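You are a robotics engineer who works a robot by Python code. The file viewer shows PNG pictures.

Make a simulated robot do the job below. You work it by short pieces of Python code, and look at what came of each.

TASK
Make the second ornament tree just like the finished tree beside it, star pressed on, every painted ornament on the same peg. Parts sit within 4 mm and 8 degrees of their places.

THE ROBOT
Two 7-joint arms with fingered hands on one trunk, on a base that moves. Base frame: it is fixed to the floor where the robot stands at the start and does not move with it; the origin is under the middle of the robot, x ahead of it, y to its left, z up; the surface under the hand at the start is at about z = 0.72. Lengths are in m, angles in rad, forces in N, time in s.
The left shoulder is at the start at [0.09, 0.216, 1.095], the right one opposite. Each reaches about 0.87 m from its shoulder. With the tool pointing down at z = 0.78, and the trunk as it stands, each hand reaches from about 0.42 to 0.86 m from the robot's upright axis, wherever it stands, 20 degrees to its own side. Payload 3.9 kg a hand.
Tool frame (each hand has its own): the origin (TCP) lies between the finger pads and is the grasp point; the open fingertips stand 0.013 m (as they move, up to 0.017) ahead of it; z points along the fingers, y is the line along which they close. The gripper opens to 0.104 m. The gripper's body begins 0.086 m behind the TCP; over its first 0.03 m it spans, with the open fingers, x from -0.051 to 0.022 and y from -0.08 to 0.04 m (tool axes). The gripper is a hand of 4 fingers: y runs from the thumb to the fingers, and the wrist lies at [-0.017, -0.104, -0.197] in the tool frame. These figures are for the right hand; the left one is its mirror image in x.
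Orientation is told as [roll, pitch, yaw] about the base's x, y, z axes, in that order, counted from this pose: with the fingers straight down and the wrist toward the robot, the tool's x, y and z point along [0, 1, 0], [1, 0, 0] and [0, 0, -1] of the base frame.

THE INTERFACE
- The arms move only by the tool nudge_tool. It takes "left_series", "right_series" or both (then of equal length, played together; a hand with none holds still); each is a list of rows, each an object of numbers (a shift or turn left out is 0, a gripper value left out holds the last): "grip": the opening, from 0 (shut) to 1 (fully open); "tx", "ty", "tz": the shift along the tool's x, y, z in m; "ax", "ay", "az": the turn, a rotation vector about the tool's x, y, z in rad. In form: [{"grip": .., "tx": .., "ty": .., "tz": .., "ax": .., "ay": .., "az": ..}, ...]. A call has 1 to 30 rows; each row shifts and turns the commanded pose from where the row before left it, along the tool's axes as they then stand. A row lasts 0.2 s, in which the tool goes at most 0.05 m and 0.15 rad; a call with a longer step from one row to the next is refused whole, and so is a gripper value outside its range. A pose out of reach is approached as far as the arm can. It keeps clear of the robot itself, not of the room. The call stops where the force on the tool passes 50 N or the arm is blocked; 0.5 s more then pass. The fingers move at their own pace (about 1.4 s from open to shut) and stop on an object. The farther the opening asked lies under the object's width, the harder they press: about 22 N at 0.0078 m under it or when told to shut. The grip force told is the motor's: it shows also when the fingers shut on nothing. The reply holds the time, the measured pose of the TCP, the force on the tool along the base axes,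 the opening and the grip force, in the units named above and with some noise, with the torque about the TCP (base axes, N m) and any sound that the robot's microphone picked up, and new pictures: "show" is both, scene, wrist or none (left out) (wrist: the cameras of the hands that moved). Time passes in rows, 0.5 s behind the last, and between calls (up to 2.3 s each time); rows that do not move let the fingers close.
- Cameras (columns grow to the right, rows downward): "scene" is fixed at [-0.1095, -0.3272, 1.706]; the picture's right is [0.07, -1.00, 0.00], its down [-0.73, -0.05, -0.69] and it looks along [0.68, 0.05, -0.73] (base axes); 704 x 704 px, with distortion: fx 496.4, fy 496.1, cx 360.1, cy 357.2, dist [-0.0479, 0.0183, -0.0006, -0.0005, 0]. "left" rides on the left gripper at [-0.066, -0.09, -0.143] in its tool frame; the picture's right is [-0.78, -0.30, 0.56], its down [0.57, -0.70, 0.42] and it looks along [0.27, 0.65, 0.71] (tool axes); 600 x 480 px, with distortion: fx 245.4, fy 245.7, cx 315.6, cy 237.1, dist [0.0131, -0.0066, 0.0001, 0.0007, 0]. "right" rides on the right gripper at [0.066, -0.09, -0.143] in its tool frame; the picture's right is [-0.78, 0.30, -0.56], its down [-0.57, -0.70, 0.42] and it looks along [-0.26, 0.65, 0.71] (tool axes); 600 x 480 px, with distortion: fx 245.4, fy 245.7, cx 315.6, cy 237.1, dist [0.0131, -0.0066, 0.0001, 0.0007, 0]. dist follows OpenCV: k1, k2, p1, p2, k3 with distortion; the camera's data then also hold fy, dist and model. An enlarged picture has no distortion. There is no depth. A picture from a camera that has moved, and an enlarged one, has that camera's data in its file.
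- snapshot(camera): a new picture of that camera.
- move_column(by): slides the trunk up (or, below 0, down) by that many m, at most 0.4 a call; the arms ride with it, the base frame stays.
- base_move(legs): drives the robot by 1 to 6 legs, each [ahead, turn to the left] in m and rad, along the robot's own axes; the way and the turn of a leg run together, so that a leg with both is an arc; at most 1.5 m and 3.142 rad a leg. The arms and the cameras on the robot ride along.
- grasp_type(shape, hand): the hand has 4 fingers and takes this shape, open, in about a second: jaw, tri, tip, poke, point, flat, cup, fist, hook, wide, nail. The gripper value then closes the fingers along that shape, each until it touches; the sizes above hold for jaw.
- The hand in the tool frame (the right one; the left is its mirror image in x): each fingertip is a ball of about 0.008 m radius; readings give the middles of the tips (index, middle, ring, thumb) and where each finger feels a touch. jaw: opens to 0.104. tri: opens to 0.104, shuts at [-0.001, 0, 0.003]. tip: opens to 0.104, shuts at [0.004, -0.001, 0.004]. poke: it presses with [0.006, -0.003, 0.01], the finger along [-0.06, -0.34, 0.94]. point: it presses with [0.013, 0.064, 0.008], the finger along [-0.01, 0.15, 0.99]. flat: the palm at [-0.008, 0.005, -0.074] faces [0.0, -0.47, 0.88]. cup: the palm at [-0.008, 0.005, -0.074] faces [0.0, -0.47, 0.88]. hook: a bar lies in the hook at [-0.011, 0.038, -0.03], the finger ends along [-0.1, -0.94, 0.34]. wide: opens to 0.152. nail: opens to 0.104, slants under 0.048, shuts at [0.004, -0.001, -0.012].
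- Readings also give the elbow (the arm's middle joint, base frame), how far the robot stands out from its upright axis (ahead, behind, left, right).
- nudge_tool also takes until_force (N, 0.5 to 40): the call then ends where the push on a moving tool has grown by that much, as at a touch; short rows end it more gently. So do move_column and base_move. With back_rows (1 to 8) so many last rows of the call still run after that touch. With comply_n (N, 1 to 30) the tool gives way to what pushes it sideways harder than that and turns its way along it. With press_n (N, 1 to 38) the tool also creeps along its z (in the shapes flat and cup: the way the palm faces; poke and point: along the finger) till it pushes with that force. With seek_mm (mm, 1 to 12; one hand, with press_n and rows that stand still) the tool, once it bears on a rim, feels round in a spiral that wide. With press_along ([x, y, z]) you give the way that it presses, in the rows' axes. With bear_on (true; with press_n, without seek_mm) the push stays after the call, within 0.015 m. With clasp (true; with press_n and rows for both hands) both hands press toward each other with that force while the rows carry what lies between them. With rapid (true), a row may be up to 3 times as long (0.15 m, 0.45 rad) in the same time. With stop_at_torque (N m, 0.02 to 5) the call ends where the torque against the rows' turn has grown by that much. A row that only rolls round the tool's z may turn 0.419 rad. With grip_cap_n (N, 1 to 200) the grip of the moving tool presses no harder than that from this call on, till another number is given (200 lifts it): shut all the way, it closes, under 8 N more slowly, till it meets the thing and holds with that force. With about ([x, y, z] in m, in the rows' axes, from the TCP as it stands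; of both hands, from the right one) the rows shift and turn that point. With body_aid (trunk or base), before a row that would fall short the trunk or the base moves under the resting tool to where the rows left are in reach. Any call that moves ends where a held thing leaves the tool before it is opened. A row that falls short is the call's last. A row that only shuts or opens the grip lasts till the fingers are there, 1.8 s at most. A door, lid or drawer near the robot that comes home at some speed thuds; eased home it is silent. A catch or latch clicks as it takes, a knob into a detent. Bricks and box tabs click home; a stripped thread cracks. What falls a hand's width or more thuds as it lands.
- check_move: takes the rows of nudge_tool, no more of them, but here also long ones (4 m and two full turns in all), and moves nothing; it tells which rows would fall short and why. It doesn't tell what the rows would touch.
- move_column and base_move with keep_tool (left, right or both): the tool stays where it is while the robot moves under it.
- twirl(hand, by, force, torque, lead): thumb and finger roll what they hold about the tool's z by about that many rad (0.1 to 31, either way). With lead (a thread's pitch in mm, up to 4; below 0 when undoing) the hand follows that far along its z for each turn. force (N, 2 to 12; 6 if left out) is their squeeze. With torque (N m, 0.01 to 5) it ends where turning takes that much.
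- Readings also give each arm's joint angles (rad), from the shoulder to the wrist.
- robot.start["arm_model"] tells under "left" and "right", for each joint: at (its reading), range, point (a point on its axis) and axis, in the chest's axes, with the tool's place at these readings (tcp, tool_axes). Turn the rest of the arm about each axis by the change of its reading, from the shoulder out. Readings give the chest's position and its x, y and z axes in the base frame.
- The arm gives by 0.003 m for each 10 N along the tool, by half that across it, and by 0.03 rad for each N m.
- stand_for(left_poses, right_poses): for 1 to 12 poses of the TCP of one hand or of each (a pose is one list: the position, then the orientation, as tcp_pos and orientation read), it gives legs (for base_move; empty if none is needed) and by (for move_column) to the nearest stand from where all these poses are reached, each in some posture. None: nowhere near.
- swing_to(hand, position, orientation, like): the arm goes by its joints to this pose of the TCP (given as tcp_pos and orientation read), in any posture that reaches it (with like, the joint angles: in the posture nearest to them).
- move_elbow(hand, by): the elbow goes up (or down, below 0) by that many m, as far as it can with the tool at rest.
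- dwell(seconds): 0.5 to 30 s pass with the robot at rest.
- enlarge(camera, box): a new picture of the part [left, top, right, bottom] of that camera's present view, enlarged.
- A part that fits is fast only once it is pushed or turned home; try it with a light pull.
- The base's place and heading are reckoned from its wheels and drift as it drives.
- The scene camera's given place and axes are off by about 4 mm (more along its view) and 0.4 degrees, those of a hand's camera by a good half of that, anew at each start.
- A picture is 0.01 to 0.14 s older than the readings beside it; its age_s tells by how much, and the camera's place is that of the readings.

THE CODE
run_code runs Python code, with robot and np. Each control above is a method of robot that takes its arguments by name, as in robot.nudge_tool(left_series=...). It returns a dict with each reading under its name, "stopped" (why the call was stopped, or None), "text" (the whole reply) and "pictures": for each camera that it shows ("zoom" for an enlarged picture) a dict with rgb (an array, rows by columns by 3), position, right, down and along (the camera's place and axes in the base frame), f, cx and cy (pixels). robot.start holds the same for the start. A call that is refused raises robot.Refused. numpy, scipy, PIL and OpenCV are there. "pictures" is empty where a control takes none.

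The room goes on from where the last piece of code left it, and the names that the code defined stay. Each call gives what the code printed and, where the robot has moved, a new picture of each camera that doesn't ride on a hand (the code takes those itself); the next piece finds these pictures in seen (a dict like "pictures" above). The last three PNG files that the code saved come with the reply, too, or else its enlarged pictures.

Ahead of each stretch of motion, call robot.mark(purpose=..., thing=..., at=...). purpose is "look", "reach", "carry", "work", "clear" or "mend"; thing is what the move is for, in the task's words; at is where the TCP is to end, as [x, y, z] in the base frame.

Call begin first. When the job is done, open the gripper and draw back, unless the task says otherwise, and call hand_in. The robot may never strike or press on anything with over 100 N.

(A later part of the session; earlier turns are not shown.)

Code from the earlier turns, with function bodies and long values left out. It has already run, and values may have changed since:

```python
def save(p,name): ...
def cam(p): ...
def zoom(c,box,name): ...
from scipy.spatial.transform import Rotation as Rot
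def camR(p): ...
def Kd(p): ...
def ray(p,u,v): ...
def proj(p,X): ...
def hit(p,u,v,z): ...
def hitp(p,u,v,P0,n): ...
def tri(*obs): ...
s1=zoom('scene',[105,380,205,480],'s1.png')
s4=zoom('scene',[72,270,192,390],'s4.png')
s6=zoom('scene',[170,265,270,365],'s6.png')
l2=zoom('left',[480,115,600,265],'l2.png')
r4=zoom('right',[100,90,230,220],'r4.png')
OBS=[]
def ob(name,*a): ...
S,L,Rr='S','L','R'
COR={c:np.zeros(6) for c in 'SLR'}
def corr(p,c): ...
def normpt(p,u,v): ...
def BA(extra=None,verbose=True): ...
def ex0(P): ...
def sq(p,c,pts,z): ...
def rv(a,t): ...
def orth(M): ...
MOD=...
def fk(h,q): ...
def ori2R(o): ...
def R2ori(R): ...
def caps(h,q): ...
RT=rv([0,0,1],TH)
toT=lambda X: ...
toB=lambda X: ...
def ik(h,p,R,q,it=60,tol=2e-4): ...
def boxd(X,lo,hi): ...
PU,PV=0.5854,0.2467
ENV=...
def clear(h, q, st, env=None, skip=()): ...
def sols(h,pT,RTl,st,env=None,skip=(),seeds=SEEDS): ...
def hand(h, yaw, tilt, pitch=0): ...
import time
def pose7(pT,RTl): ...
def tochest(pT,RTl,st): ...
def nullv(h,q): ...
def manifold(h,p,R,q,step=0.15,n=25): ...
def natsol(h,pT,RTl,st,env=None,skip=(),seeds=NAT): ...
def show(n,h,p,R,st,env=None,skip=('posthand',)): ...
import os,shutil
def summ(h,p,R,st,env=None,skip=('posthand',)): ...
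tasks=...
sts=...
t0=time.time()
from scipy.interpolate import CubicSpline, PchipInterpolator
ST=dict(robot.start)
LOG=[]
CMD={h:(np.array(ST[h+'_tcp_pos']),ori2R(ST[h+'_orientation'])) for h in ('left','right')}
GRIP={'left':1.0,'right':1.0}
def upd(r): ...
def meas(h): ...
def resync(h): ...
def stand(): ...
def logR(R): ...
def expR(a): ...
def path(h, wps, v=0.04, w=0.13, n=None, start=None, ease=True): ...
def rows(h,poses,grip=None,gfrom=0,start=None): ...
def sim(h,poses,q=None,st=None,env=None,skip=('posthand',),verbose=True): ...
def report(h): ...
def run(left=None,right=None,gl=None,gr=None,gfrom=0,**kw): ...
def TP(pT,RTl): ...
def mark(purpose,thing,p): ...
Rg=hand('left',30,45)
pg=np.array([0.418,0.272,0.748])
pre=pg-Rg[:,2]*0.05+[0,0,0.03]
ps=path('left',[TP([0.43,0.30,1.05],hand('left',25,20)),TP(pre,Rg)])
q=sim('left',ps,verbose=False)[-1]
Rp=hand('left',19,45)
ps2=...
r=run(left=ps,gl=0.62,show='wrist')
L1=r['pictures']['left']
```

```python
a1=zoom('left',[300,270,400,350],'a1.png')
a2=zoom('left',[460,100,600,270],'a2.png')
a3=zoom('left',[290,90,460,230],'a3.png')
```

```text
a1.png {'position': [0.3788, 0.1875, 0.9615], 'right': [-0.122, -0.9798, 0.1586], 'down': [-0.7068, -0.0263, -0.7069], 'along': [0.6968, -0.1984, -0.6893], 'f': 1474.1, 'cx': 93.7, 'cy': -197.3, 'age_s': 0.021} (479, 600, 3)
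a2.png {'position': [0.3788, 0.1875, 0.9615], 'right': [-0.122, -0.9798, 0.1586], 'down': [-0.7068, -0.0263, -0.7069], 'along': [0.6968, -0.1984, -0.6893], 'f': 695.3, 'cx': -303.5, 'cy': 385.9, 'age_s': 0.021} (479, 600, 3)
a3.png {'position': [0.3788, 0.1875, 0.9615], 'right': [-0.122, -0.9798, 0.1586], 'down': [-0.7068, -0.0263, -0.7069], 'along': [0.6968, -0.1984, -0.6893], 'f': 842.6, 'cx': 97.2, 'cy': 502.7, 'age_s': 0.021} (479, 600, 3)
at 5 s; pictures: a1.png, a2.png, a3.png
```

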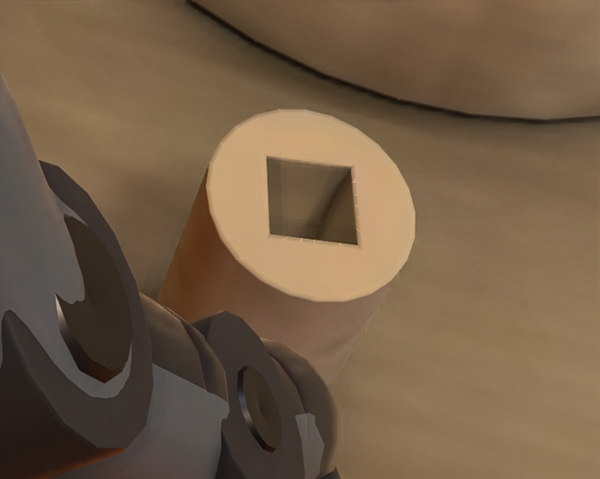

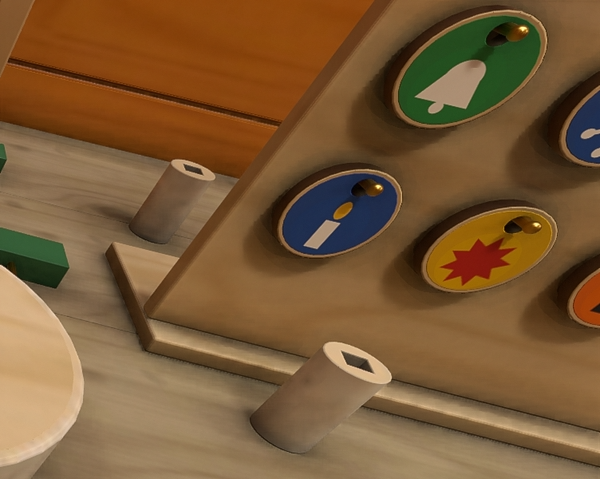

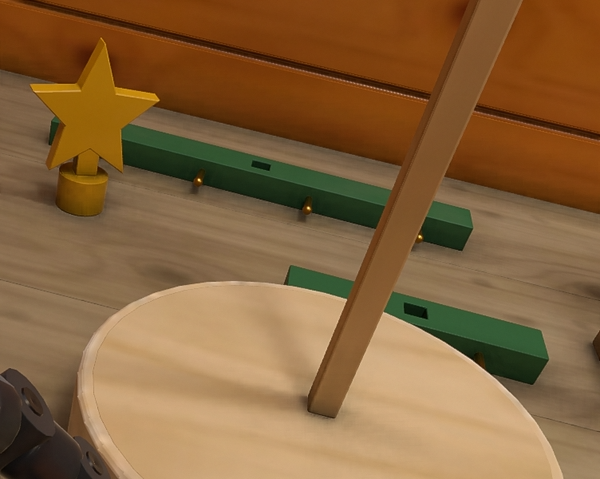

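```python
a4=zoom('left',[50,10,260,180],'a4.png')
a5=zoom('scene',[55,200,165,310],'a5.png')
a6=zoom('scene',[95,380,205,470],'a6.png')
```

```text
a4.png {'position': [0.3788, 0.1875, 0.9615], 'right': [-0.122, -0.9798, 0.1586], 'down': [-0.7068, -0.0263, -0.7069], 'along': [0.6968, -0.1984, -0.6893], 'f': 688.6, 'cx': 751.7, 'cy': 638.0, 'age_s': 0.021} (479, 600, 3)
a5.png {'position': [-0.1095, -0.3272, 1.706], 'right': [0.0669, -0.9978, 0.0], 'down': [-0.7266, -0.0488, -0.6853], 'along': [0.6838, 0.0459, -0.7283], 'f': 3059.3, 'cx': 1914.3, 'cy': 991.7, 'age_s': 0.094} (704, 704, 3)
a6.png {'position': [-0.1095, -0.3272, 1.706], 'right': [0.0669, -0.9978, 0.0], 'down': [-0.7266, -0.0488, -0.6853], 'along': [0.6838, 0.0459, -0.7283], 'f': 3091.4, 'cx': 1673.8, 'cy': -76.3, 'age_s': 0.094} (704, 704, 3)
at 5 s; pictures: a4.png, a5.png, a6.png
```

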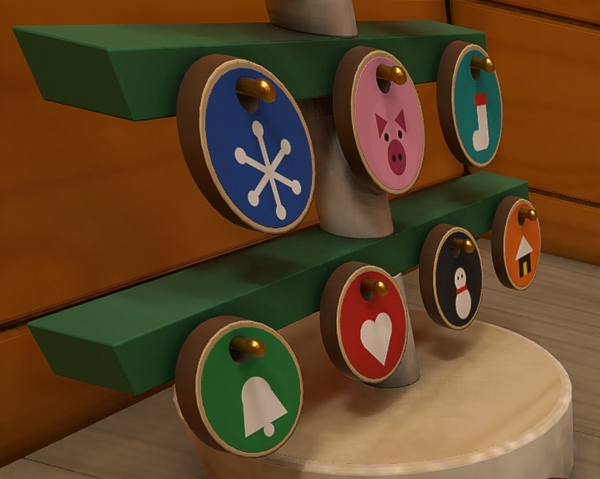

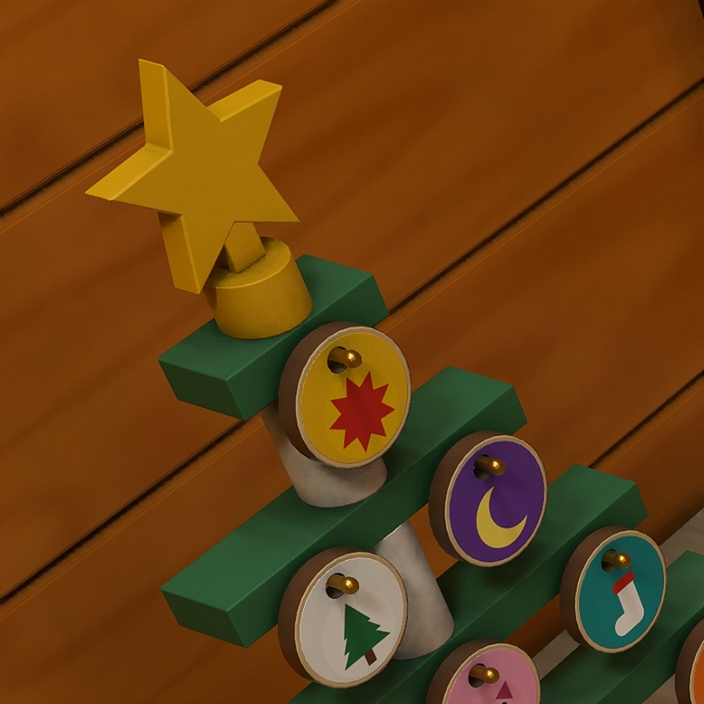

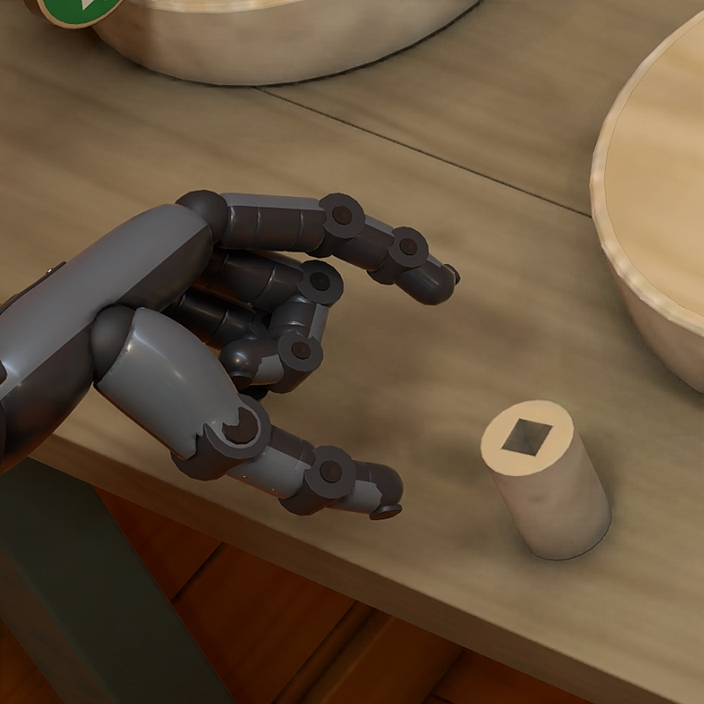

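```python
def qcen(pts):
    a,b,c,d=[np.array([*p,1.]) for p in pts]; x=np.cross(np.cross(a,c),np.cross(b,d)); return x[:2]/x[2]
hb=[(266,156),(352,166),(359,246),(269,235)]
ob('spB',(L,a1,*qcen(hb)))
ob('spC',(L,a2,357.5,362)); ob('spD',(L,a2,192.5,168.5),(L,l2,174,162))
ob('p_bell',(L,a2,520,32)); ob('p_candle',(L,a2,376,189)); ob('p_burst',(L,a2,533,227))
ob('b4h',(L,a3,261,165.5)); ob('b2h',(L,a3,416,311)); ob('b4p1',(L,a3,198,181)); ob('b4p2',(L,a3,307,209)); ob('b2bl',(L,a3,290,266)); ob('b4br',(L,a3,470,210))
ob('t_house',(L,a4,532,215)); ob('t_sock',(L,a4,488,64)); ob('t_b4fr',(L,a4,528,181))
for n,a,b in [('t_bell',(215,520),(256,349)),('t_heart',(345,400),(380,288)),('t_snowman',(465,290),(468,246)),('t_flake',(217,333),(264,92)),('t_pig',(349,215),(398,75))]: ob(n,(S,s4,*a),(L,a4,*b))
ob('t_b4nl',(S,s4,112,552),(L,a4,112,345)); ob('t_b4nb',(S,s4,49,531),(L,a4,27,322)); ob('t_b3nl',(S,s4,111,358),(L,a4,107,49)); ob('t_b3nb',(S,s4,47,339),(L,a4,12,25))
ob('star_top',(S,s6,406.5,256),(L,a3,101.5,39),(Rr,r4,156,34))
OBS[:]=[o for o in OBS if not (o[0]=='b4fl' and o[1]=='L') and not (o[0] in('p_candle','p_burst') and o[1]=='R')]
P=BA(ex0)
for n in P: print(n,toT(P[n]),end=' | ')
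print(); print('spB',sq(a1,L,hb,P['spB'][2]))
p,R=meas('left'); print([proj(corr(a6,S),p+R@np.array(t))[0] for t in ST['left_fingertips']])
print('cam-derived tcp', toT(np.array(a1['position'])-R@np.array([-0.066,-0.09,-0.143])))
```

```text
rms 0.5589308252986113 {'S': array([-0.0003,  0.0029, -0.0044,  0.0014,  0.0005,  0.0087]), 'L': array([ 0.0006, -0.0022,  0.0029,  0.0006, -0.0014, -0.0069]), 'R': array([-0.0057, -0.0033, -0.0021, -0.0003, -0.0015, -0.0029])}
 big t_b4nl S [-3.2118 -0.0008]
 big t_b3nl S [-3.0963  0.0009]
b1a [ 0.5007 -0.0003  0.7415] | b1b [ 0.5537 -0.0481  0.7413] | b1c [ 0.5329 -0.0711  0.7412] | b1d [ 0.4802 -0.0235  0.7414] | b1h [ 0.5164 -0.036   0.7414] | b1p [ 0.54   -0.0103  0.7333] | b2bl [0.7665 0.2541 0.7411] | b2fl [0.7352 0.2549 0.7414] | b2h [0.7482 0.1799 0.7416] | b2p0 [0.7152 0.2201 0.7316] | b2p1 [0.7135 0.1422 0.7319] | b3a [ 0.6123 -0.1091  0.7413] | b3b [ 0.6234 -0.1384  0.7414] | b3h [ 0.5121 -0.1635  0.7414] | b3p0 [ 0.5976 -0.1689  0.7314] | b3p1 [ 0.5247 -0.196   0.7317] | b4bl [0.9276 0.434  0.7415] | b4br [0.9194 0.1304 0.7416] | b4fl [0.8961 0.4352 0.7414] | b4h [0.9078 0.2826 0.7415] | b4p1 [0.8738 0.3223 0.7333] | b4p2 [0.8722 0.2445 0.733 ] | p_bell [0.682  0.0156 0.9239] | p_burst [ 0.6826 -0.0621  0.8492] | p_candle [0.682  0.0156 0.849 ] | p_flake [ 0.6813 -0.0618  0.9238] | p_gift [ 0.6817 -0.0619  0.9984] | p_heart [ 0.6823 -0.2175  0.924 ] | p_house [ 0.6814 -0.14    0.8493] | p_moon [ 0.6812 -0.1393  0.9985] | p_pig [0.6819 0.0155 0.9984] | p_snowman [ 0.682  -0.2166  0.9984] | p_sock [ 0.6819 -0.2174  0.8492] | p_tree [ 0.6815 -0.14    0.924 ] | post [0.581  0.2419 1.086 ] | spB [0.4165 0.2675 0.7797] | spC [ 0.6335 -0.0078  0.7799] | spD [0.8541 0.011  0.7804] | star_top [0.8149 0.3932 0.8229] | t_b3nb [0.5098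 0.5714 0.9214] | t_b3nl [0.5114 0.5425 0.9207] | t_b4fr [0.7753 0.5412 0.8471] | t_b4nb [0.4705 0.5702 0.8483] | t_b4nl [0.4715 0.5411 0.8474] | t_bell [0.5089 0.5241 0.8369] | t_flake [0.5463 0.5231 0.9116] | t_heart [0.586  0.5237 0.8375] | t_house [0.7405 0.5231 0.8384] | t_pig [0.6246 0.5234 0.9121] | t_snowman [0.6628 0.5227 0.8381] | t_sock [0.7012 0.5226 0.9125] | 
spB (array([0.482 , 0.1123, 0.7797]), np.float64(-9.7), array([0.0134, 0.0134, 0.0134, 0.0133]))
[array([441.5109, 280.279 ]), array([248.8958, 359.0027]), array([199.3054, 386.4741]), array([384.4772, 486.8629])]
cam-derived tcp [0.3999 0.3009 0.8143]
at 5 s; pictures: none, as the robot has not moved
```

```python
PU,PV=0.581,0.2419
ENV.update({'table':([0.368,-1.5,0.66],[1.03,0.72,0.7225]),'wallb':([1.04,-2,0],[2,2,3]),'walll':([-2,0.745,0],[2,2,3]),
 'board':([0.679,-0.26,0.7],[0.715,0.059,1.024]),'post':([PU-.007,PV-.007,0.7],[PU+.007,PV+.007,1.087]),'base':([PU-.1,PV-.1,0.7],[PU+.1,PV+.1,0.771]),
 'm1':([0.47,0.52,0.7],[0.776,0.575,0.848]),'m2':([0.51,0.52,0.7],[0.738,0.575,0.922]),'m3':([0.548,0.52,0.7],[0.70,0.575,0.997]),'m4':([0.582,0.52,0.7],[0.668,0.575,1.175]),
 'star':([0.79,0.353,0.7],[0.84,0.433,0.824])})
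def pinch(h,pT,RTl,off=(0.0046,-0.0004,0.004),al=11):
    # tool pose that puts the thumb-index pinch midpoint at pT with the pinch line along RTl's y
    s=1 if h=='right' else -1; R=RTl@rv([0,0,1],s*np.radians(al)); return TP(np.array(pT)-R@np.array([s*off[0],off[1],off[2]]),R)
resync('left')
gB=np.array([0.4165,0.2675,0.757]); Rg=hand('left',30,45)
g=pinch('left',gB,Rg); g0=pinch('left',gB-Rg[:,2]*0.025+[0,0,0.005],Rg)
ps=path('left',[g0,g],v=0.02,w=0.08); sim('left',ps)
mark('reach','first spacer',g[0])
r=run(left=ps,gl=0.52); print(ST['left_fingertips'])
b1=zoom('left',[280,240,400,340],'b1.png'); b2=zoom('scene',[125,390,225,490],'b2.png')
p,R=meas('left'); tips=[p+R@np.array(t) for t in ST['left_fingertips']]; print(toT(tips[0]),toT(tips[3]),toT((tips[0]+tips[3])/2))
print(proj(corr(b2,S),[tips[0],tips[3],P['spB']]),proj(corr(b1,L),[tips[0],tips[3],P['spB']]))
```

```text
sim left 6 rows; worst (np.float64(0.052), 'palm', 'table', 5) end q [-0.24  0.3  -0.31  2.3   0.32 -1.11  1.04] elbow z 0.80
left T [0.4126 0.2752 0.759 ] err mm [-0.4  2.6  2.4] rot deg [ 0.33  0.23 -0.  ] F [-0.5  0.7  0.2] w 0.0528 gf 0.0 q [-0.23  0.31 -0.31  2.3   0.32 -1.12  1.04] chest z 1.073
["left joints allow a turn about the tool's z of: [0.873, -1.047]"]
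[[-0.0103, 0.0343, 0.0042], [0.0107, -0.0043, -0.0456], [0.0296, -0.0063, -0.0534], [-0.0006, -0.0356, 0.0037]]
b1.png {'position': [0.3981, 0.1489, 0.9167], 'right': [0.0347, -0.9839, 0.1757], 'down': [-0.7867, -0.1353, -0.6023], 'along': [0.6163, -0.1173, -0.7787], 'f': 1178.9, 'cx': 183.0, 'cy': -14.1, 'age_s': 0.039} (479, 600, 3)
b2.png {'position': [-0.1095, -0.3272, 1.706], 'right': [0.0669, -0.9978, 0.0], 'down': [-0.7266, -0.0488, -0.6853], 'along': [0.6838, 0.0459, -0.7283], 'f': 3409.6, 'cx': 1635.2, 'cy': -223.5, 'age_s': 0.112} (704, 704, 3)
[0.4462 0.2882 0.7585] [0.3864 0.2509 0.7616] [0.4163 0.2696 0.76  ]
[[392.7702 288.4666]
 [367.8468 466.1458]
 [370.1426 342.828 ]] [[199.2957  25.4761]
 [297.4716 427.6314]
 [285.4982 145.2176]]
at 6 s; pictures: scene, b1.png, b2.png
```

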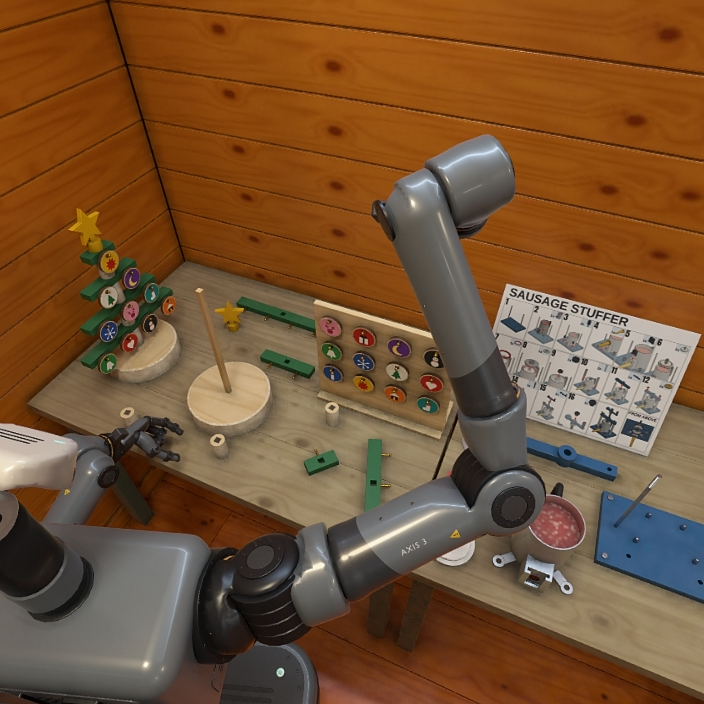

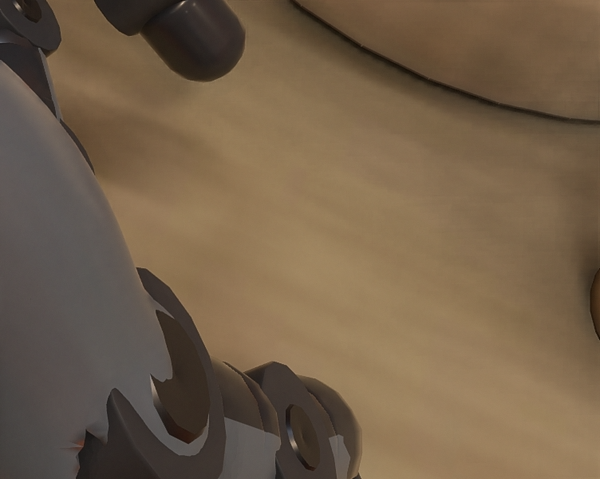

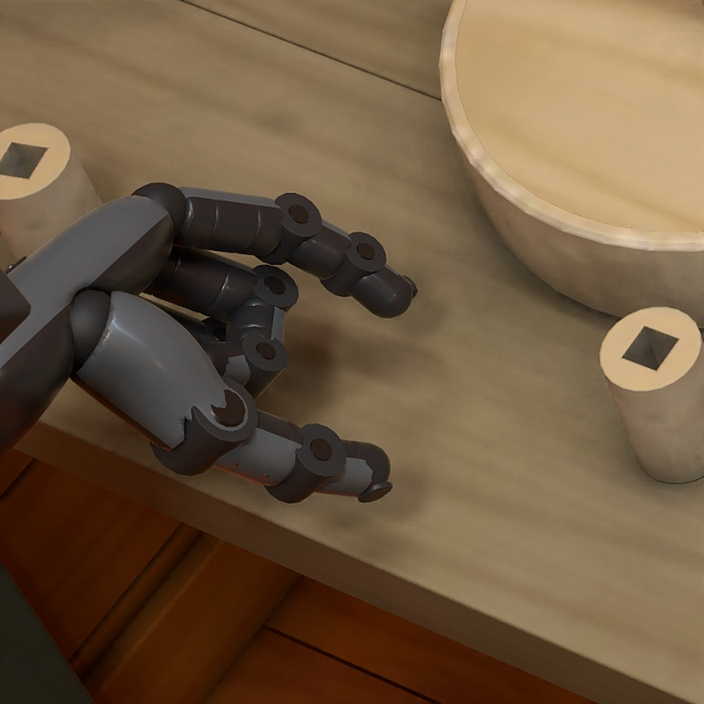

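```python
print(r['text'])
tipsL=np.array([[-0.0106,0.0396,0.0042],[0.0111,-0.0027,-0.0462],[0.0296,-0.0063,-0.0534],[0.0002,-0.0405,0.0033]])
for p,R in ps:
    X=toT(p+tipsL@R.T); print(np.round(np.linalg.norm(X[:,:2]-gB[:2],axis=1),3),np.round(X[:,2],3))
c1=zoom('scene',[185,410,255,480],'c1.png')
L2=robot.snapshot(camera='left')['pictures']['left']; save(L2,'L2.png')
c2=zoom('left',[380,230,500,340],'c2.png')
```

```text
clock: 6.2
left_tcp_pos: [0.481, 0.1208, 0.759]
left_orientation: [-0.769, 0.135, 0.319]
left_wrist_force: [-0.2, 0.8, 0.2]
left_torque: [-0.02, 0.0, -0.01]
left_width: 0.0528
left_finger_force: 0.0
left_shape: tip
left_fingertips: [[-0.0103, 0.0343, 0.0042], [0.0107, -0.0043, -0.0456], [0.0296, -0.0063, -0.0534], [-0.0006, -0.0356, 0.0037]]
left_joint angles: [-0.234, 0.309, -0.311, 2.304, 0.319, -1.119, 1.042]
left_elbow: [0.0246, 0.3034, 0.7969]
right_tcp_pos: [0.4703, -0.3931, 1.2684]
right_orientation: [0.0, -0.001, 0.0]
right_wrist_force: [-0.1, 0.0, 0.5]
right_torque: [-0.01, 0.02, 0.01]
right_width: 0.1034
right_finger_force: 0.2
right_shape: jaw
right_fingertips: [[0.0124, 0.059, 0.0022], [-0.0111, 0.0599, 0.0041], [-0.0346, 0.0595, -0.0006], [-0.0002, -0.0598, 0.0006]]
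right_joint angles: [1.255, 1.508, -0.138, 1.705, 1.56, -2.007, 0.499]
right_elbow: [0.2005, -0.4757, 1.1583]
left joints allow a turn about the tool's z of: [0.873, -1.047]
trunk travel left (down, up): [-0.525, 0.415]
robot x, y, heading: [0.0001, 0.0016, 0.002]
stands out: [0.547, 0.235, 0.367, 0.549]
chest position: [-0.0001, 0.0, 1.073]
chest axes: [[1.0, 0.0, -0.0001], [0.0, 1.0, 0.0001], [0.0001, -0.0001, 1.0]]
[0.049 0.075 0.093 0.049] [0.812 0.833 0.825 0.807]
[0.048 0.072 0.09  0.047] [0.798 0.821 0.814 0.797]
[0.046 0.066 0.084 0.044] [0.784 0.809 0.802 0.786]
[0.042 0.059 0.077 0.042] [0.77  0.796 0.789 0.774]
[0.041 0.05  0.069 0.041] [0.76  0.786 0.779 0.764]
[0.04  0.046 0.065 0.04 ] [0.756 0.782 0.775 0.76 ]
c1.png {'position': [-0.1095, -0.3272, 1.706], 'right': [0.0669, -0.9978, 0.0], 'down': [-0.7266, -0.0488, -0.6853], 'along': [0.6838, 0.0459, -0.7283], 'f': 4914.6, 'cx': 1747.3, 'cy': -523.9, 'age_s': 0.112} (704, 704, 3)
c2.png {'position': [0.3981, 0.1489, 0.9167], 'right': [0.0347, -0.9839, 0.1757], 'down': [-0.7867, -0.1353, -0.6023], 'along': [0.6163, -0.1173, -0.7787], 'f': 1071.9, 'cx': -240.4, 'cy': 30.9, 'age_s': 0.039} (479, 600, 3)
at 6 s; pictures: c1.png, L2.png, c2.png
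```

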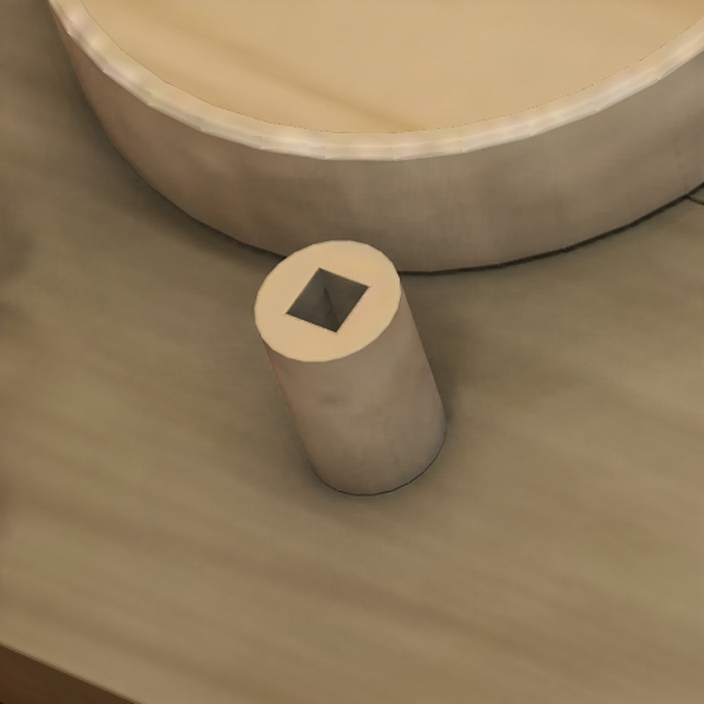

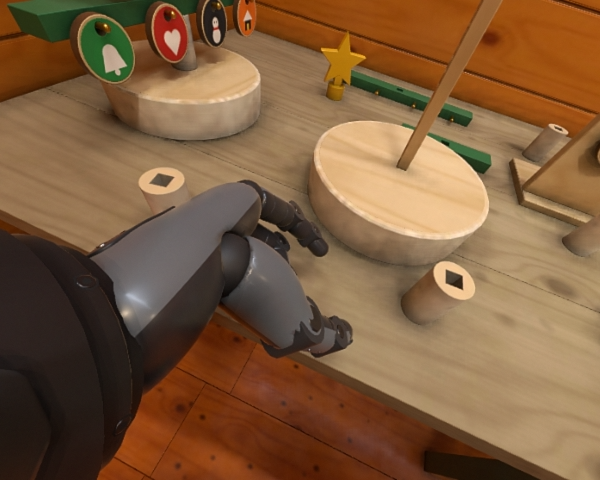

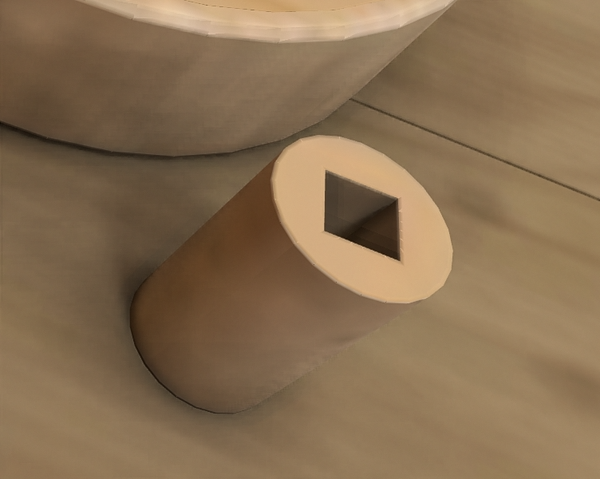

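```python
# put my record of the commanded pose back on the robot's own
pm,Rm=np.array(LOG[1]['left_tcp_pos']),ori2R(LOG[1]['left_orientation']); pc,Rc=TP(pre,hand('left',30,45))
CMD['left']=(pc+Rc@Rm.T@(g[0]-pm),Rc@Rm.T@g[1]); report('left')
h1=[(319,268),(369.5,286),(336.5,332.5),(285.5,314)]; h2=[(325,170),(399,199),(402,263),(324,231)]
ob('spB2',(S,c1,*qcen(h1)),(L,c2,*qcen(h2)))
c3=zoom('left',[120,150,220,230],'c3.png')
c4=zoom('left',[305,20,495,185],'c4.png')
c5=zoom('left',[490,100,600,190],'c5.png')
```

```text
left T [0.4126 0.2752 0.759 ] err mm [ 0.8 -0.4  3. ] rot deg [ 0.14 -0.08 -0.09] F [-0.5  0.7  0.2] w 0.0528 gf 0.0 q [-0.23  0.31 -0.31  2.3   0.32 -1.12  1.04] chest z 1.073
c3.png {'position': [0.3981, 0.1489, 0.9167], 'right': [0.0347, -0.9839, 0.1757], 'down': [-0.7867, -0.1353, -0.6023], 'along': [0.6163, -0.1173, -0.7787], 'f': 1474.1, 'cx': 1171.7, 'cy': 521.3, 'age_s': 0.039} (479, 600, 3)
c4.png {'position': [0.3981, 0.1489, 0.9167], 'right': [0.0347, -0.9839, 0.1757], 'down': [-0.7867, -0.1353, -0.6023], 'along': [0.6163, -0.1173, -0.7787], 'f': 717.0, 'cx': 55.3, 'cy': 629.8, 'age_s': 0.039} (479, 600, 3)
c5.png {'position': [0.3981, 0.1489, 0.9167], 'right': [0.0347, -0.9839, 0.1757], 'down': [-0.7867, -0.1353, -0.6023], 'along': [0.6163, -0.1173, -0.7787], 'f': 1311.9, 'cx': -918.0, 'cy': 728.3, 'age_s': 0.039} (479, 600, 3)
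at 6 s; pictures: c3.png, c4.png, c5.png
```

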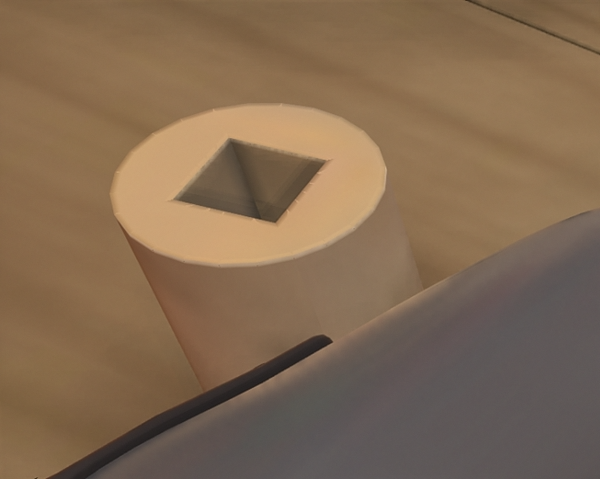

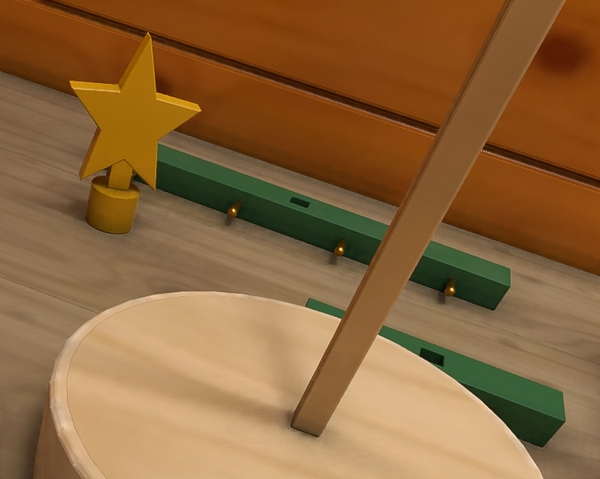

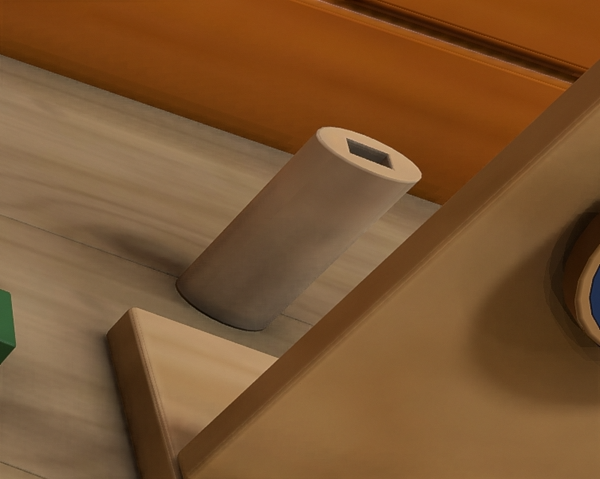

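```python
from scipy.sparse import lil_matrix
FIX={}
def BA(extra=None,verbose=True):
    pn=sorted(set(o[0] for o in OBS)); idx={n:i for i,n in enumerate(pn)}
    X0=np.array([FIX[n][0] if n in FIX else tri(*[(corr(o[2],o[1]),o[3],o[4]) for o in OBS if o[0]==n])[0] for n in pn])
    key=lambda o:(o[1],)+tuple(np.round(o[2]['position'],4))
    vs=sorted(set(key(o) for o in OBS)); vi={k:i for i,k in enumerate(vs)}; nv=len(vs)
    I=np.array([idx[o[0]] for o in OBS]); C_=np.array(['SLR'.index(o[1]) for o in OBS]); V=np.array([vi[key(o)] for o in OBS])
    RR=np.array([camR(o[2]) for o in OBS]); O=np.array([o[2]['position'] for o in OBS]); N=np.array([normpt(*o[2:5]) for o in OBS]); F=np.array([min(o[2]['f'],2000) for o in OBS])
    sig=np.array([[.005]*3+[.003,.003,.006],[.003]*3+[.0018,.0018,.0035],[.003]*3+[.0018,.0018,.0035]])
    sv=np.array([([1e-5]*6 if (k[0]=='S' and abs(k[1]+0.1095)<1e-3) else [0.004]*3+[0.005]*3 if k[0]=='S' else [0.0006]*3+[0.0004]*3) for k in vs])
    def res(x):
        C=x[:18].reshape(3,6); D=x[18:18+6*nv].reshape(nv,6); X=x[18+6*nv:].reshape(-1,3); T=C[C_]+D[V]
        Y=np.einsum('nji,nj->ni',RR,X[I]-O)-T[:,3:]; Y=Rot.from_rotvec(-T[:,:3]).apply(Y)
        out=[((Y[:,:2]/Y[:,2:]-N)*F[:,None]).ravel(),(C/sig).ravel(),(D/sv).ravel()]
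        for n in FIX:
            if n in idx: out.append((X[idx[n]]-FIX[n][0])/FIX[n][1])
        if extra: out.append(np.array(extra({n:X[idx[n]] for n in pn})))
        return np.concatenate(out)
    x=np.r_[np.concatenate([COR[c] for c in 'SLR']),np.zeros(6*nv),X0.ravel()]; no=2*len(OBS)
    for it in range(8):
        f=res(x); J=np.array([(res(x+1e-6*e)-f)/1e-6 for e in np.eye(len(x))]).T
        w=np.ones(len(f)); w[:no]=1/np.sqrt(np.maximum(1,np.abs(f[:no])/1.2)); dx=np.linalg.lstsq(J*w[:,None],-f*w,rcond=None)[0]; x+=dx
        if np.abs(dx).max()<2e-5: break
    for i,c in enumerate('SLR'): COR[c]=x[6*i:6*i+6].copy()
    rr=res(x)[:no].reshape(-1,2)
    if verbose:
        print('rms %.2f'%np.sqrt((rr**2).mean()),COR)
        for o,e in zip(OBS,rr):
            if np.linalg.norm(e)>2.5: print(' big',o[0],o[1],e)
        if verbose>1: print(np.c_[np.array([k[1:] for k in vs]),x[18:18+6*nv].reshape(nv,6)*1000])
    return {n:x[18+6*nv:].reshape(-1,3)[idx[n]] for n in pn}
hA=[(229,138),(332,160),(277,224),(172,200)]
ob('spA',(L,c3,*qcen(hA)),(S,s1,*qcen([(152,211),(189,217),(169,248),(132,242)])))
ob('star_top',(L,c4,148,33)); ob('b4h',(L,c4,299.5,202.5)); ob('b4p1',(L,c4,232.5,212)); ob('b4p2',(L,c4,339,250)); ob('b2h',(L,c4,432,356.5)); ob('b4br',(L,c4,510,269)); ob('b2bl',(L,c4,309,298))
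hD=[(346,139),(389,155),(393,170),(350,153)]; ob('spD',(L,c5,*qcen(hD)))
def ex1(P):
    e=ex0(P); t=np.array([P[n][2] for n in ('spA','spB','spB2','spC')]); return e+list((t-t.mean())/0.0005)
P=BA(ex1,2)
for n in ['post','spA','spB','spB2','spC','spD','b4h','b2h','b1h','star_top','p_pig','p_sock']: print(n,toT(P[n]))
for nm,a in dict(B=(c2,L,h2),Bs=(c1,S,h1),A=(c3,L,hA),D=(c5,L,hD)).items():
    o=sq(*a,P['spB2'][2]); print(nm,toT(o[0]),o[1]+19.6,o[2])
```

```text
rms 0.54 {'S': array([ 0.0003,  0.0029, -0.0051,  0.0015,  0.0011,  0.0078]), 'L': array([ 0.001 , -0.0027,  0.0021, -0.0001, -0.001 , -0.0063]), 'R': array([-0.0047, -0.0027, -0.0024, -0.0002, -0.0014, -0.0026])}
 big t_b4nl S [-3.2333  0.0016]
 big t_b3nl S [-3.022   0.0026]
[[ 0.3788  0.1875  0.9615 -0.2137 -0.3432  0.1497 -0.0887  0.0224  0.2215]
 [ 0.3981  0.1489  0.9167  0.0853  0.0071 -0.0924 -0.0646 -0.067  -0.134 ]
 [ 0.4344  0.0115  1.3801  0.1683  0.2281  0.0262  0.1471 -0.0025 -0.1696]
 [ 0.3788 -0.3262  1.4117 -0.1881 -0.1071 -0.095  -0.01   -0.0682 -0.034 ]
 [-0.1095 -0.3272  1.706   0.      0.     -0.      0.      0.      0.    ]]
post [0.5816 0.243  1.085 ]
spA [0.4288 0.4205 0.7783]
spB [0.4169 0.2682 0.7782]
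spB2 [0.4511 0.1852 0.7781]
spC [ 0.6346 -0.0074  0.7784]
spD [0.8566 0.0112 0.7781]
b4h [0.9096 0.2839 0.7397]
b2h [0.7496 0.1808 0.74  ]
b1h [ 0.5172 -0.0358  0.7397]
star_top [0.8161 0.3947 0.8215]
p_pig [0.6829 0.016  0.9975]
p_sock [ 0.6832 -0.2175  0.8479]
B [0.4509 0.1852 0.7781] 1.4000000000000021 [0.0133 0.0132 0.0134 0.013 ]
Bs [0.4512 0.1852 0.7781] 1.8000000000000007 [0.0131 0.0132 0.0131 0.0132]
A [0.4289 0.4203 0.7781] 13.100000000000001 [0.0136 0.0135 0.0134 0.0132]
D [0.8556 0.0114 0.7781] -7.599999999999998 [0.0134 0.0128 0.013  0.0119]
at 6 s; pictures: none, as the robot has not moved
```

```python
PU,PV=P['post'][:2]@RT[:2,:2]
gB=np.array([0.451,0.1852,0.756]); Rg=hand('left',82,45); dirh=np.array([np.cos(np.radians(-8)),np.sin(np.radians(-8)),0])
g=pinch('left',gB,Rg)
ps=path('left',[pinch('left',[0.405,0.225,0.775],hand('left',60,45)),pinch('left',gB-dirh*0.035+[0,0,0.012],Rg),g],v=0.025,w=0.12); sim('left',ps)
tipsL=np.array(ST['left_fingertips'])
for p,R in ps:
    X=toT(p+tipsL@R.T); print(np.round(np.linalg.norm(X[:,:2]-gB[:2],axis=1),3),np.round(np.linalg.norm(X[:,:2]-[PU,PV],axis=1),3),np.round(X[:,2],3))
mark('mend','first spacer',g[0])
r=run(left=ps+[ps[-1]])
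b1=zoom('left',[280,240,400,340],'b1.png'); b2=zoom('scene',[170,395,270,495],'b2.png')
p,R=meas('left'); tips=[p+R@np.array(t) for t in ST['left_fingertips']]; print(toT(tips[0]),toT(tips[3]),toT((tips[0]+tips[3])/2))
print(proj(corr(b2,S),[tips[0],tips[3],P['spB2']]),proj(corr(b1,L),[tips[0],tips[3],P['spB2']]))
```

```text
sim left 11 rows; worst (np.float64(-0.122), 'fore0', 'self', 9) end q [-0.41 -0.35 -0.75  1.88 -1.16 -1.19  2.04] elbow z 0.82
[0.101 0.133 0.152 0.09 ] [0.146 0.207 0.225 0.197] [0.759 0.785 0.778 0.762]
[0.095 0.127 0.145 0.083] [0.15  0.211 0.229 0.199] [0.765 0.791 0.784 0.768]
[0.089 0.12  0.138 0.076] [0.154 0.214 0.233 0.2  ] [0.77  0.796 0.789 0.773]
[0.083 0.113 0.131 0.069] [0.157 0.217 0.235 0.2  ] [0.773 0.799 0.792 0.776]
[0.077 0.106 0.124 0.063] [0.16  0.219 0.238 0.199] [0.774 0.8   0.793 0.777]
[0.069 0.098 0.117 0.058] [0.162 0.22  0.239 0.198] [0.774 0.799 0.792 0.777]
[0.06  0.091 0.109 0.054] [0.163 0.22  0.239 0.197] [0.772 0.798 0.79  0.775]
[0.053 0.084 0.103 0.051] [0.163 0.219 0.238 0.193] [0.769 0.795 0.787 0.772]
[0.042 0.07  0.089 0.043] [0.152 0.208 0.228 0.183] [0.763 0.789 0.782 0.766]
[0.035 0.053 0.072 0.037] [0.136 0.193 0.212 0.169] [0.758 0.784 0.776 0.761]
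[0.035 0.046 0.065 0.035] [0.128 0.186 0.205 0.163] [0.755 0.781 0.774 0.758]
left T [0.4446 0.1844 0.7556] err mm [-0.3 -1.1  0. ] rot deg [ 0.19 -0.16 -0.25] F [-0.6 -0.3 -0.2] w 0.0528 gf 0.1 q [ 0.01  0.12 -0.93  1.96 -0.76 -1.61  2.36] chest z 1.0731
["left joints allow a turn about the tool's z of: [4.538, -0.349]"]
b1.png {'position': [0.4057, -0.0216, 0.917], 'right': [0.7929, -0.5806, 0.1853], 'down': [-0.3729, -0.7026, -0.606], 'along': [0.482, 0.4114, -0.7736], 'f': 1178.9, 'cx': 183.0, 'cy': -14.1, 'age_s': 0.035} (479, 600, 3)
b2.png {'position': [-0.1095, -0.3272, 1.706], 'right': [0.0669, -0.9978, 0.0], 'down': [-0.7266, -0.0488, -0.6853], 'along': [0.6838, 0.0459, -0.7283], 'f': 3435.3, 'cx': 1328.5, 'cy': -261.5, 'age_s': 0.109} (704, 704, 3)
[0.4551 0.2189 0.7553] [0.4473 0.1488 0.7581] [0.4512 0.1839 0.7567]
[[270.7109 309.4435]
 [437.8213 398.0308]
 [335.8504 314.6491]] [[203.5408  44.4224]
 [300.5096 446.2573]
 [275.5361 147.2673]]
at 9 s; pictures: scene, b1.png, b2.png
```

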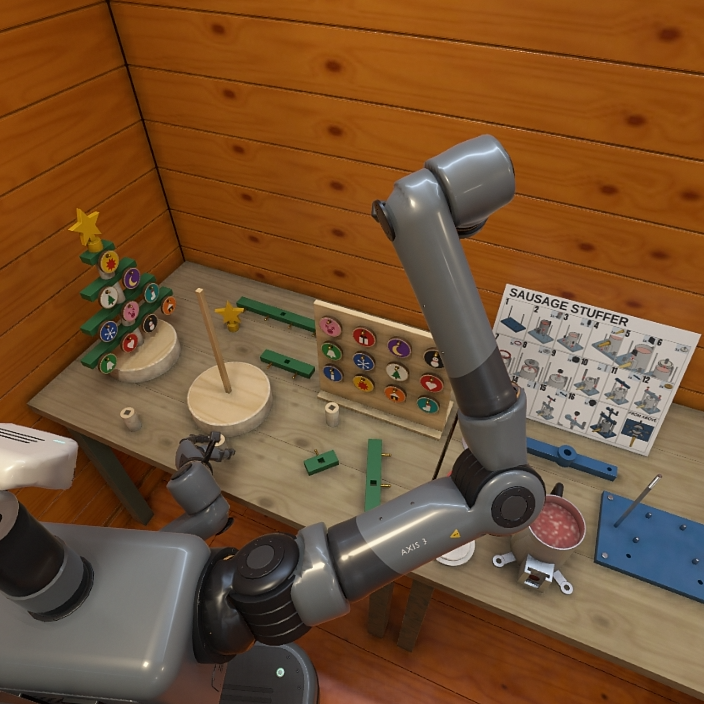

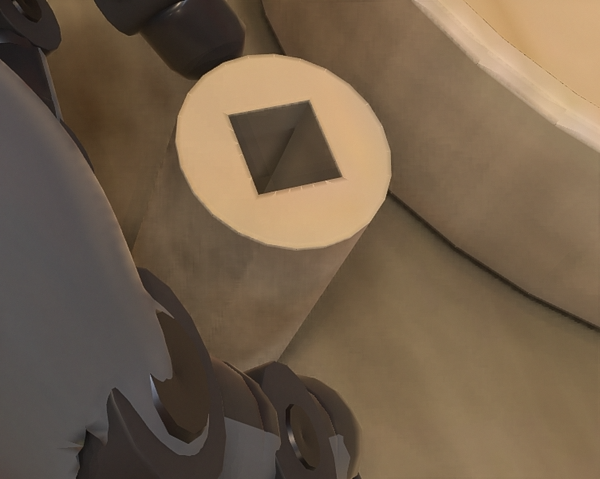

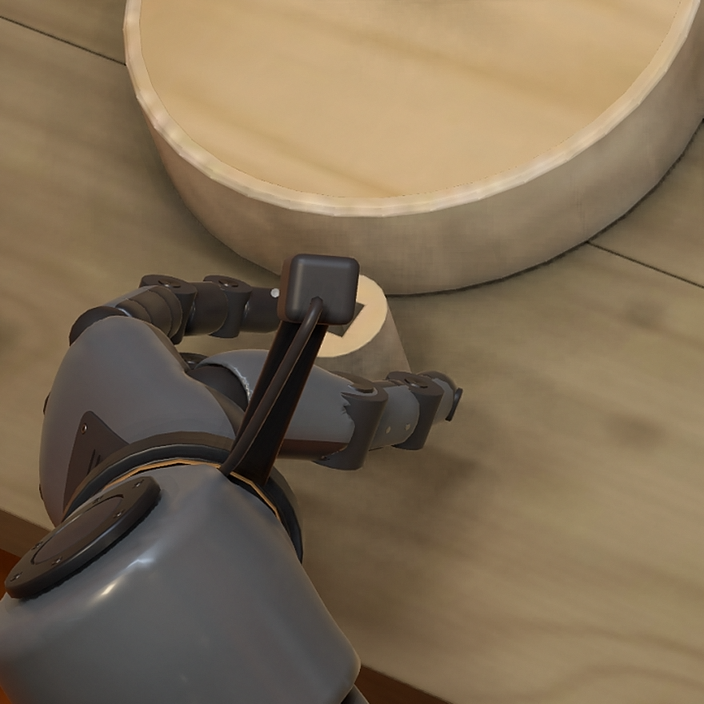

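```python
h3=[(227,114),(310.5,100),(343.5,178),(258,196)]
ob('spB2',(L,b1,*qcen(h3))); P=BA(ex1); print(toT(P['spB2']),toT(P['post']))
mark('reach','first spacer',g[0])
r=upd(robot.nudge_tool(left_series=[dict(grip=0.0)],grip_cap_n=12)); report('left'); print(r['text'].split('right_tcp')[0])
b3=zoom('left',[280,240,400,340],'b3.png')
```

```text
rms 0.54 {'S': array([ 0.0005,  0.0028, -0.005 ,  0.0015,  0.0006,  0.0074]), 'L': array([ 0.0011, -0.0029,  0.0021, -0.0011, -0.0014, -0.0056]), 'R': array([-0.0045, -0.0027, -0.0022,  0.0001, -0.0021, -0.0023])}
 big t_b4nl S [-3.2438  0.0018]
 big t_b3nl S [-3.021   0.0027]
[0.4519 0.1862 0.7776] [0.5826 0.2441 1.0849]
left T [0.4444 0.1845 0.7559] err mm [-0.5 -1.1  0.3] rot deg [ 0.08 -0.16 -0.36] F [ 0.1  0.3 -0.4] w 0.0249 gf 12.3 q [ 0.01  0.12 -0.93  1.96 -0.76 -1.61  2.35] chest z 1.0731
clock: 10.3
left_tcp_pos: [0.4805, 0.0247, 0.7559]
left_orientation: [-0.779, 0.134, 1.219]
left_wrist_force: [0.2, 0.2, -0.4]
left_mean force: [0.0, 0.0, -0.01]
left_torque: [0.01, -0.02, 0.01]
left_width: 0.0249
left_finger_force: 12.3
left_shape: tip
left_fingertips: [[-0.0079, 0.0191, 0.0044], [0.0116, -0.0031, -0.0486], [0.0304, -0.0066, -0.0558], [-0.0002, -0.0235, 0.0019]]
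left_touch: [[-0.0071, 0.0139, 0.0042], -, -, [-0.0006, -0.0163, 0.0027]]
left_joint angles: [0.012, 0.122, -0.932, 1.957, -0.761, -1.606, 2.354]
left_elbow: [0.0885, 0.232, 0.784]

b3.png {'position': [0.4054, -0.0213, 0.9174], 'right': [0.792, -0.5816, 0.1858], 'down': [-0.3738, -0.7026, -0.6055], 'along': [0.4826, 0.4101, -0.7739], 'f': 1178.9, 'cx': 183.0, 'cy': -14.1, 'age_s': 0.043} (479, 600, 3)
at 10 s; pictures: scene, b3.png
```

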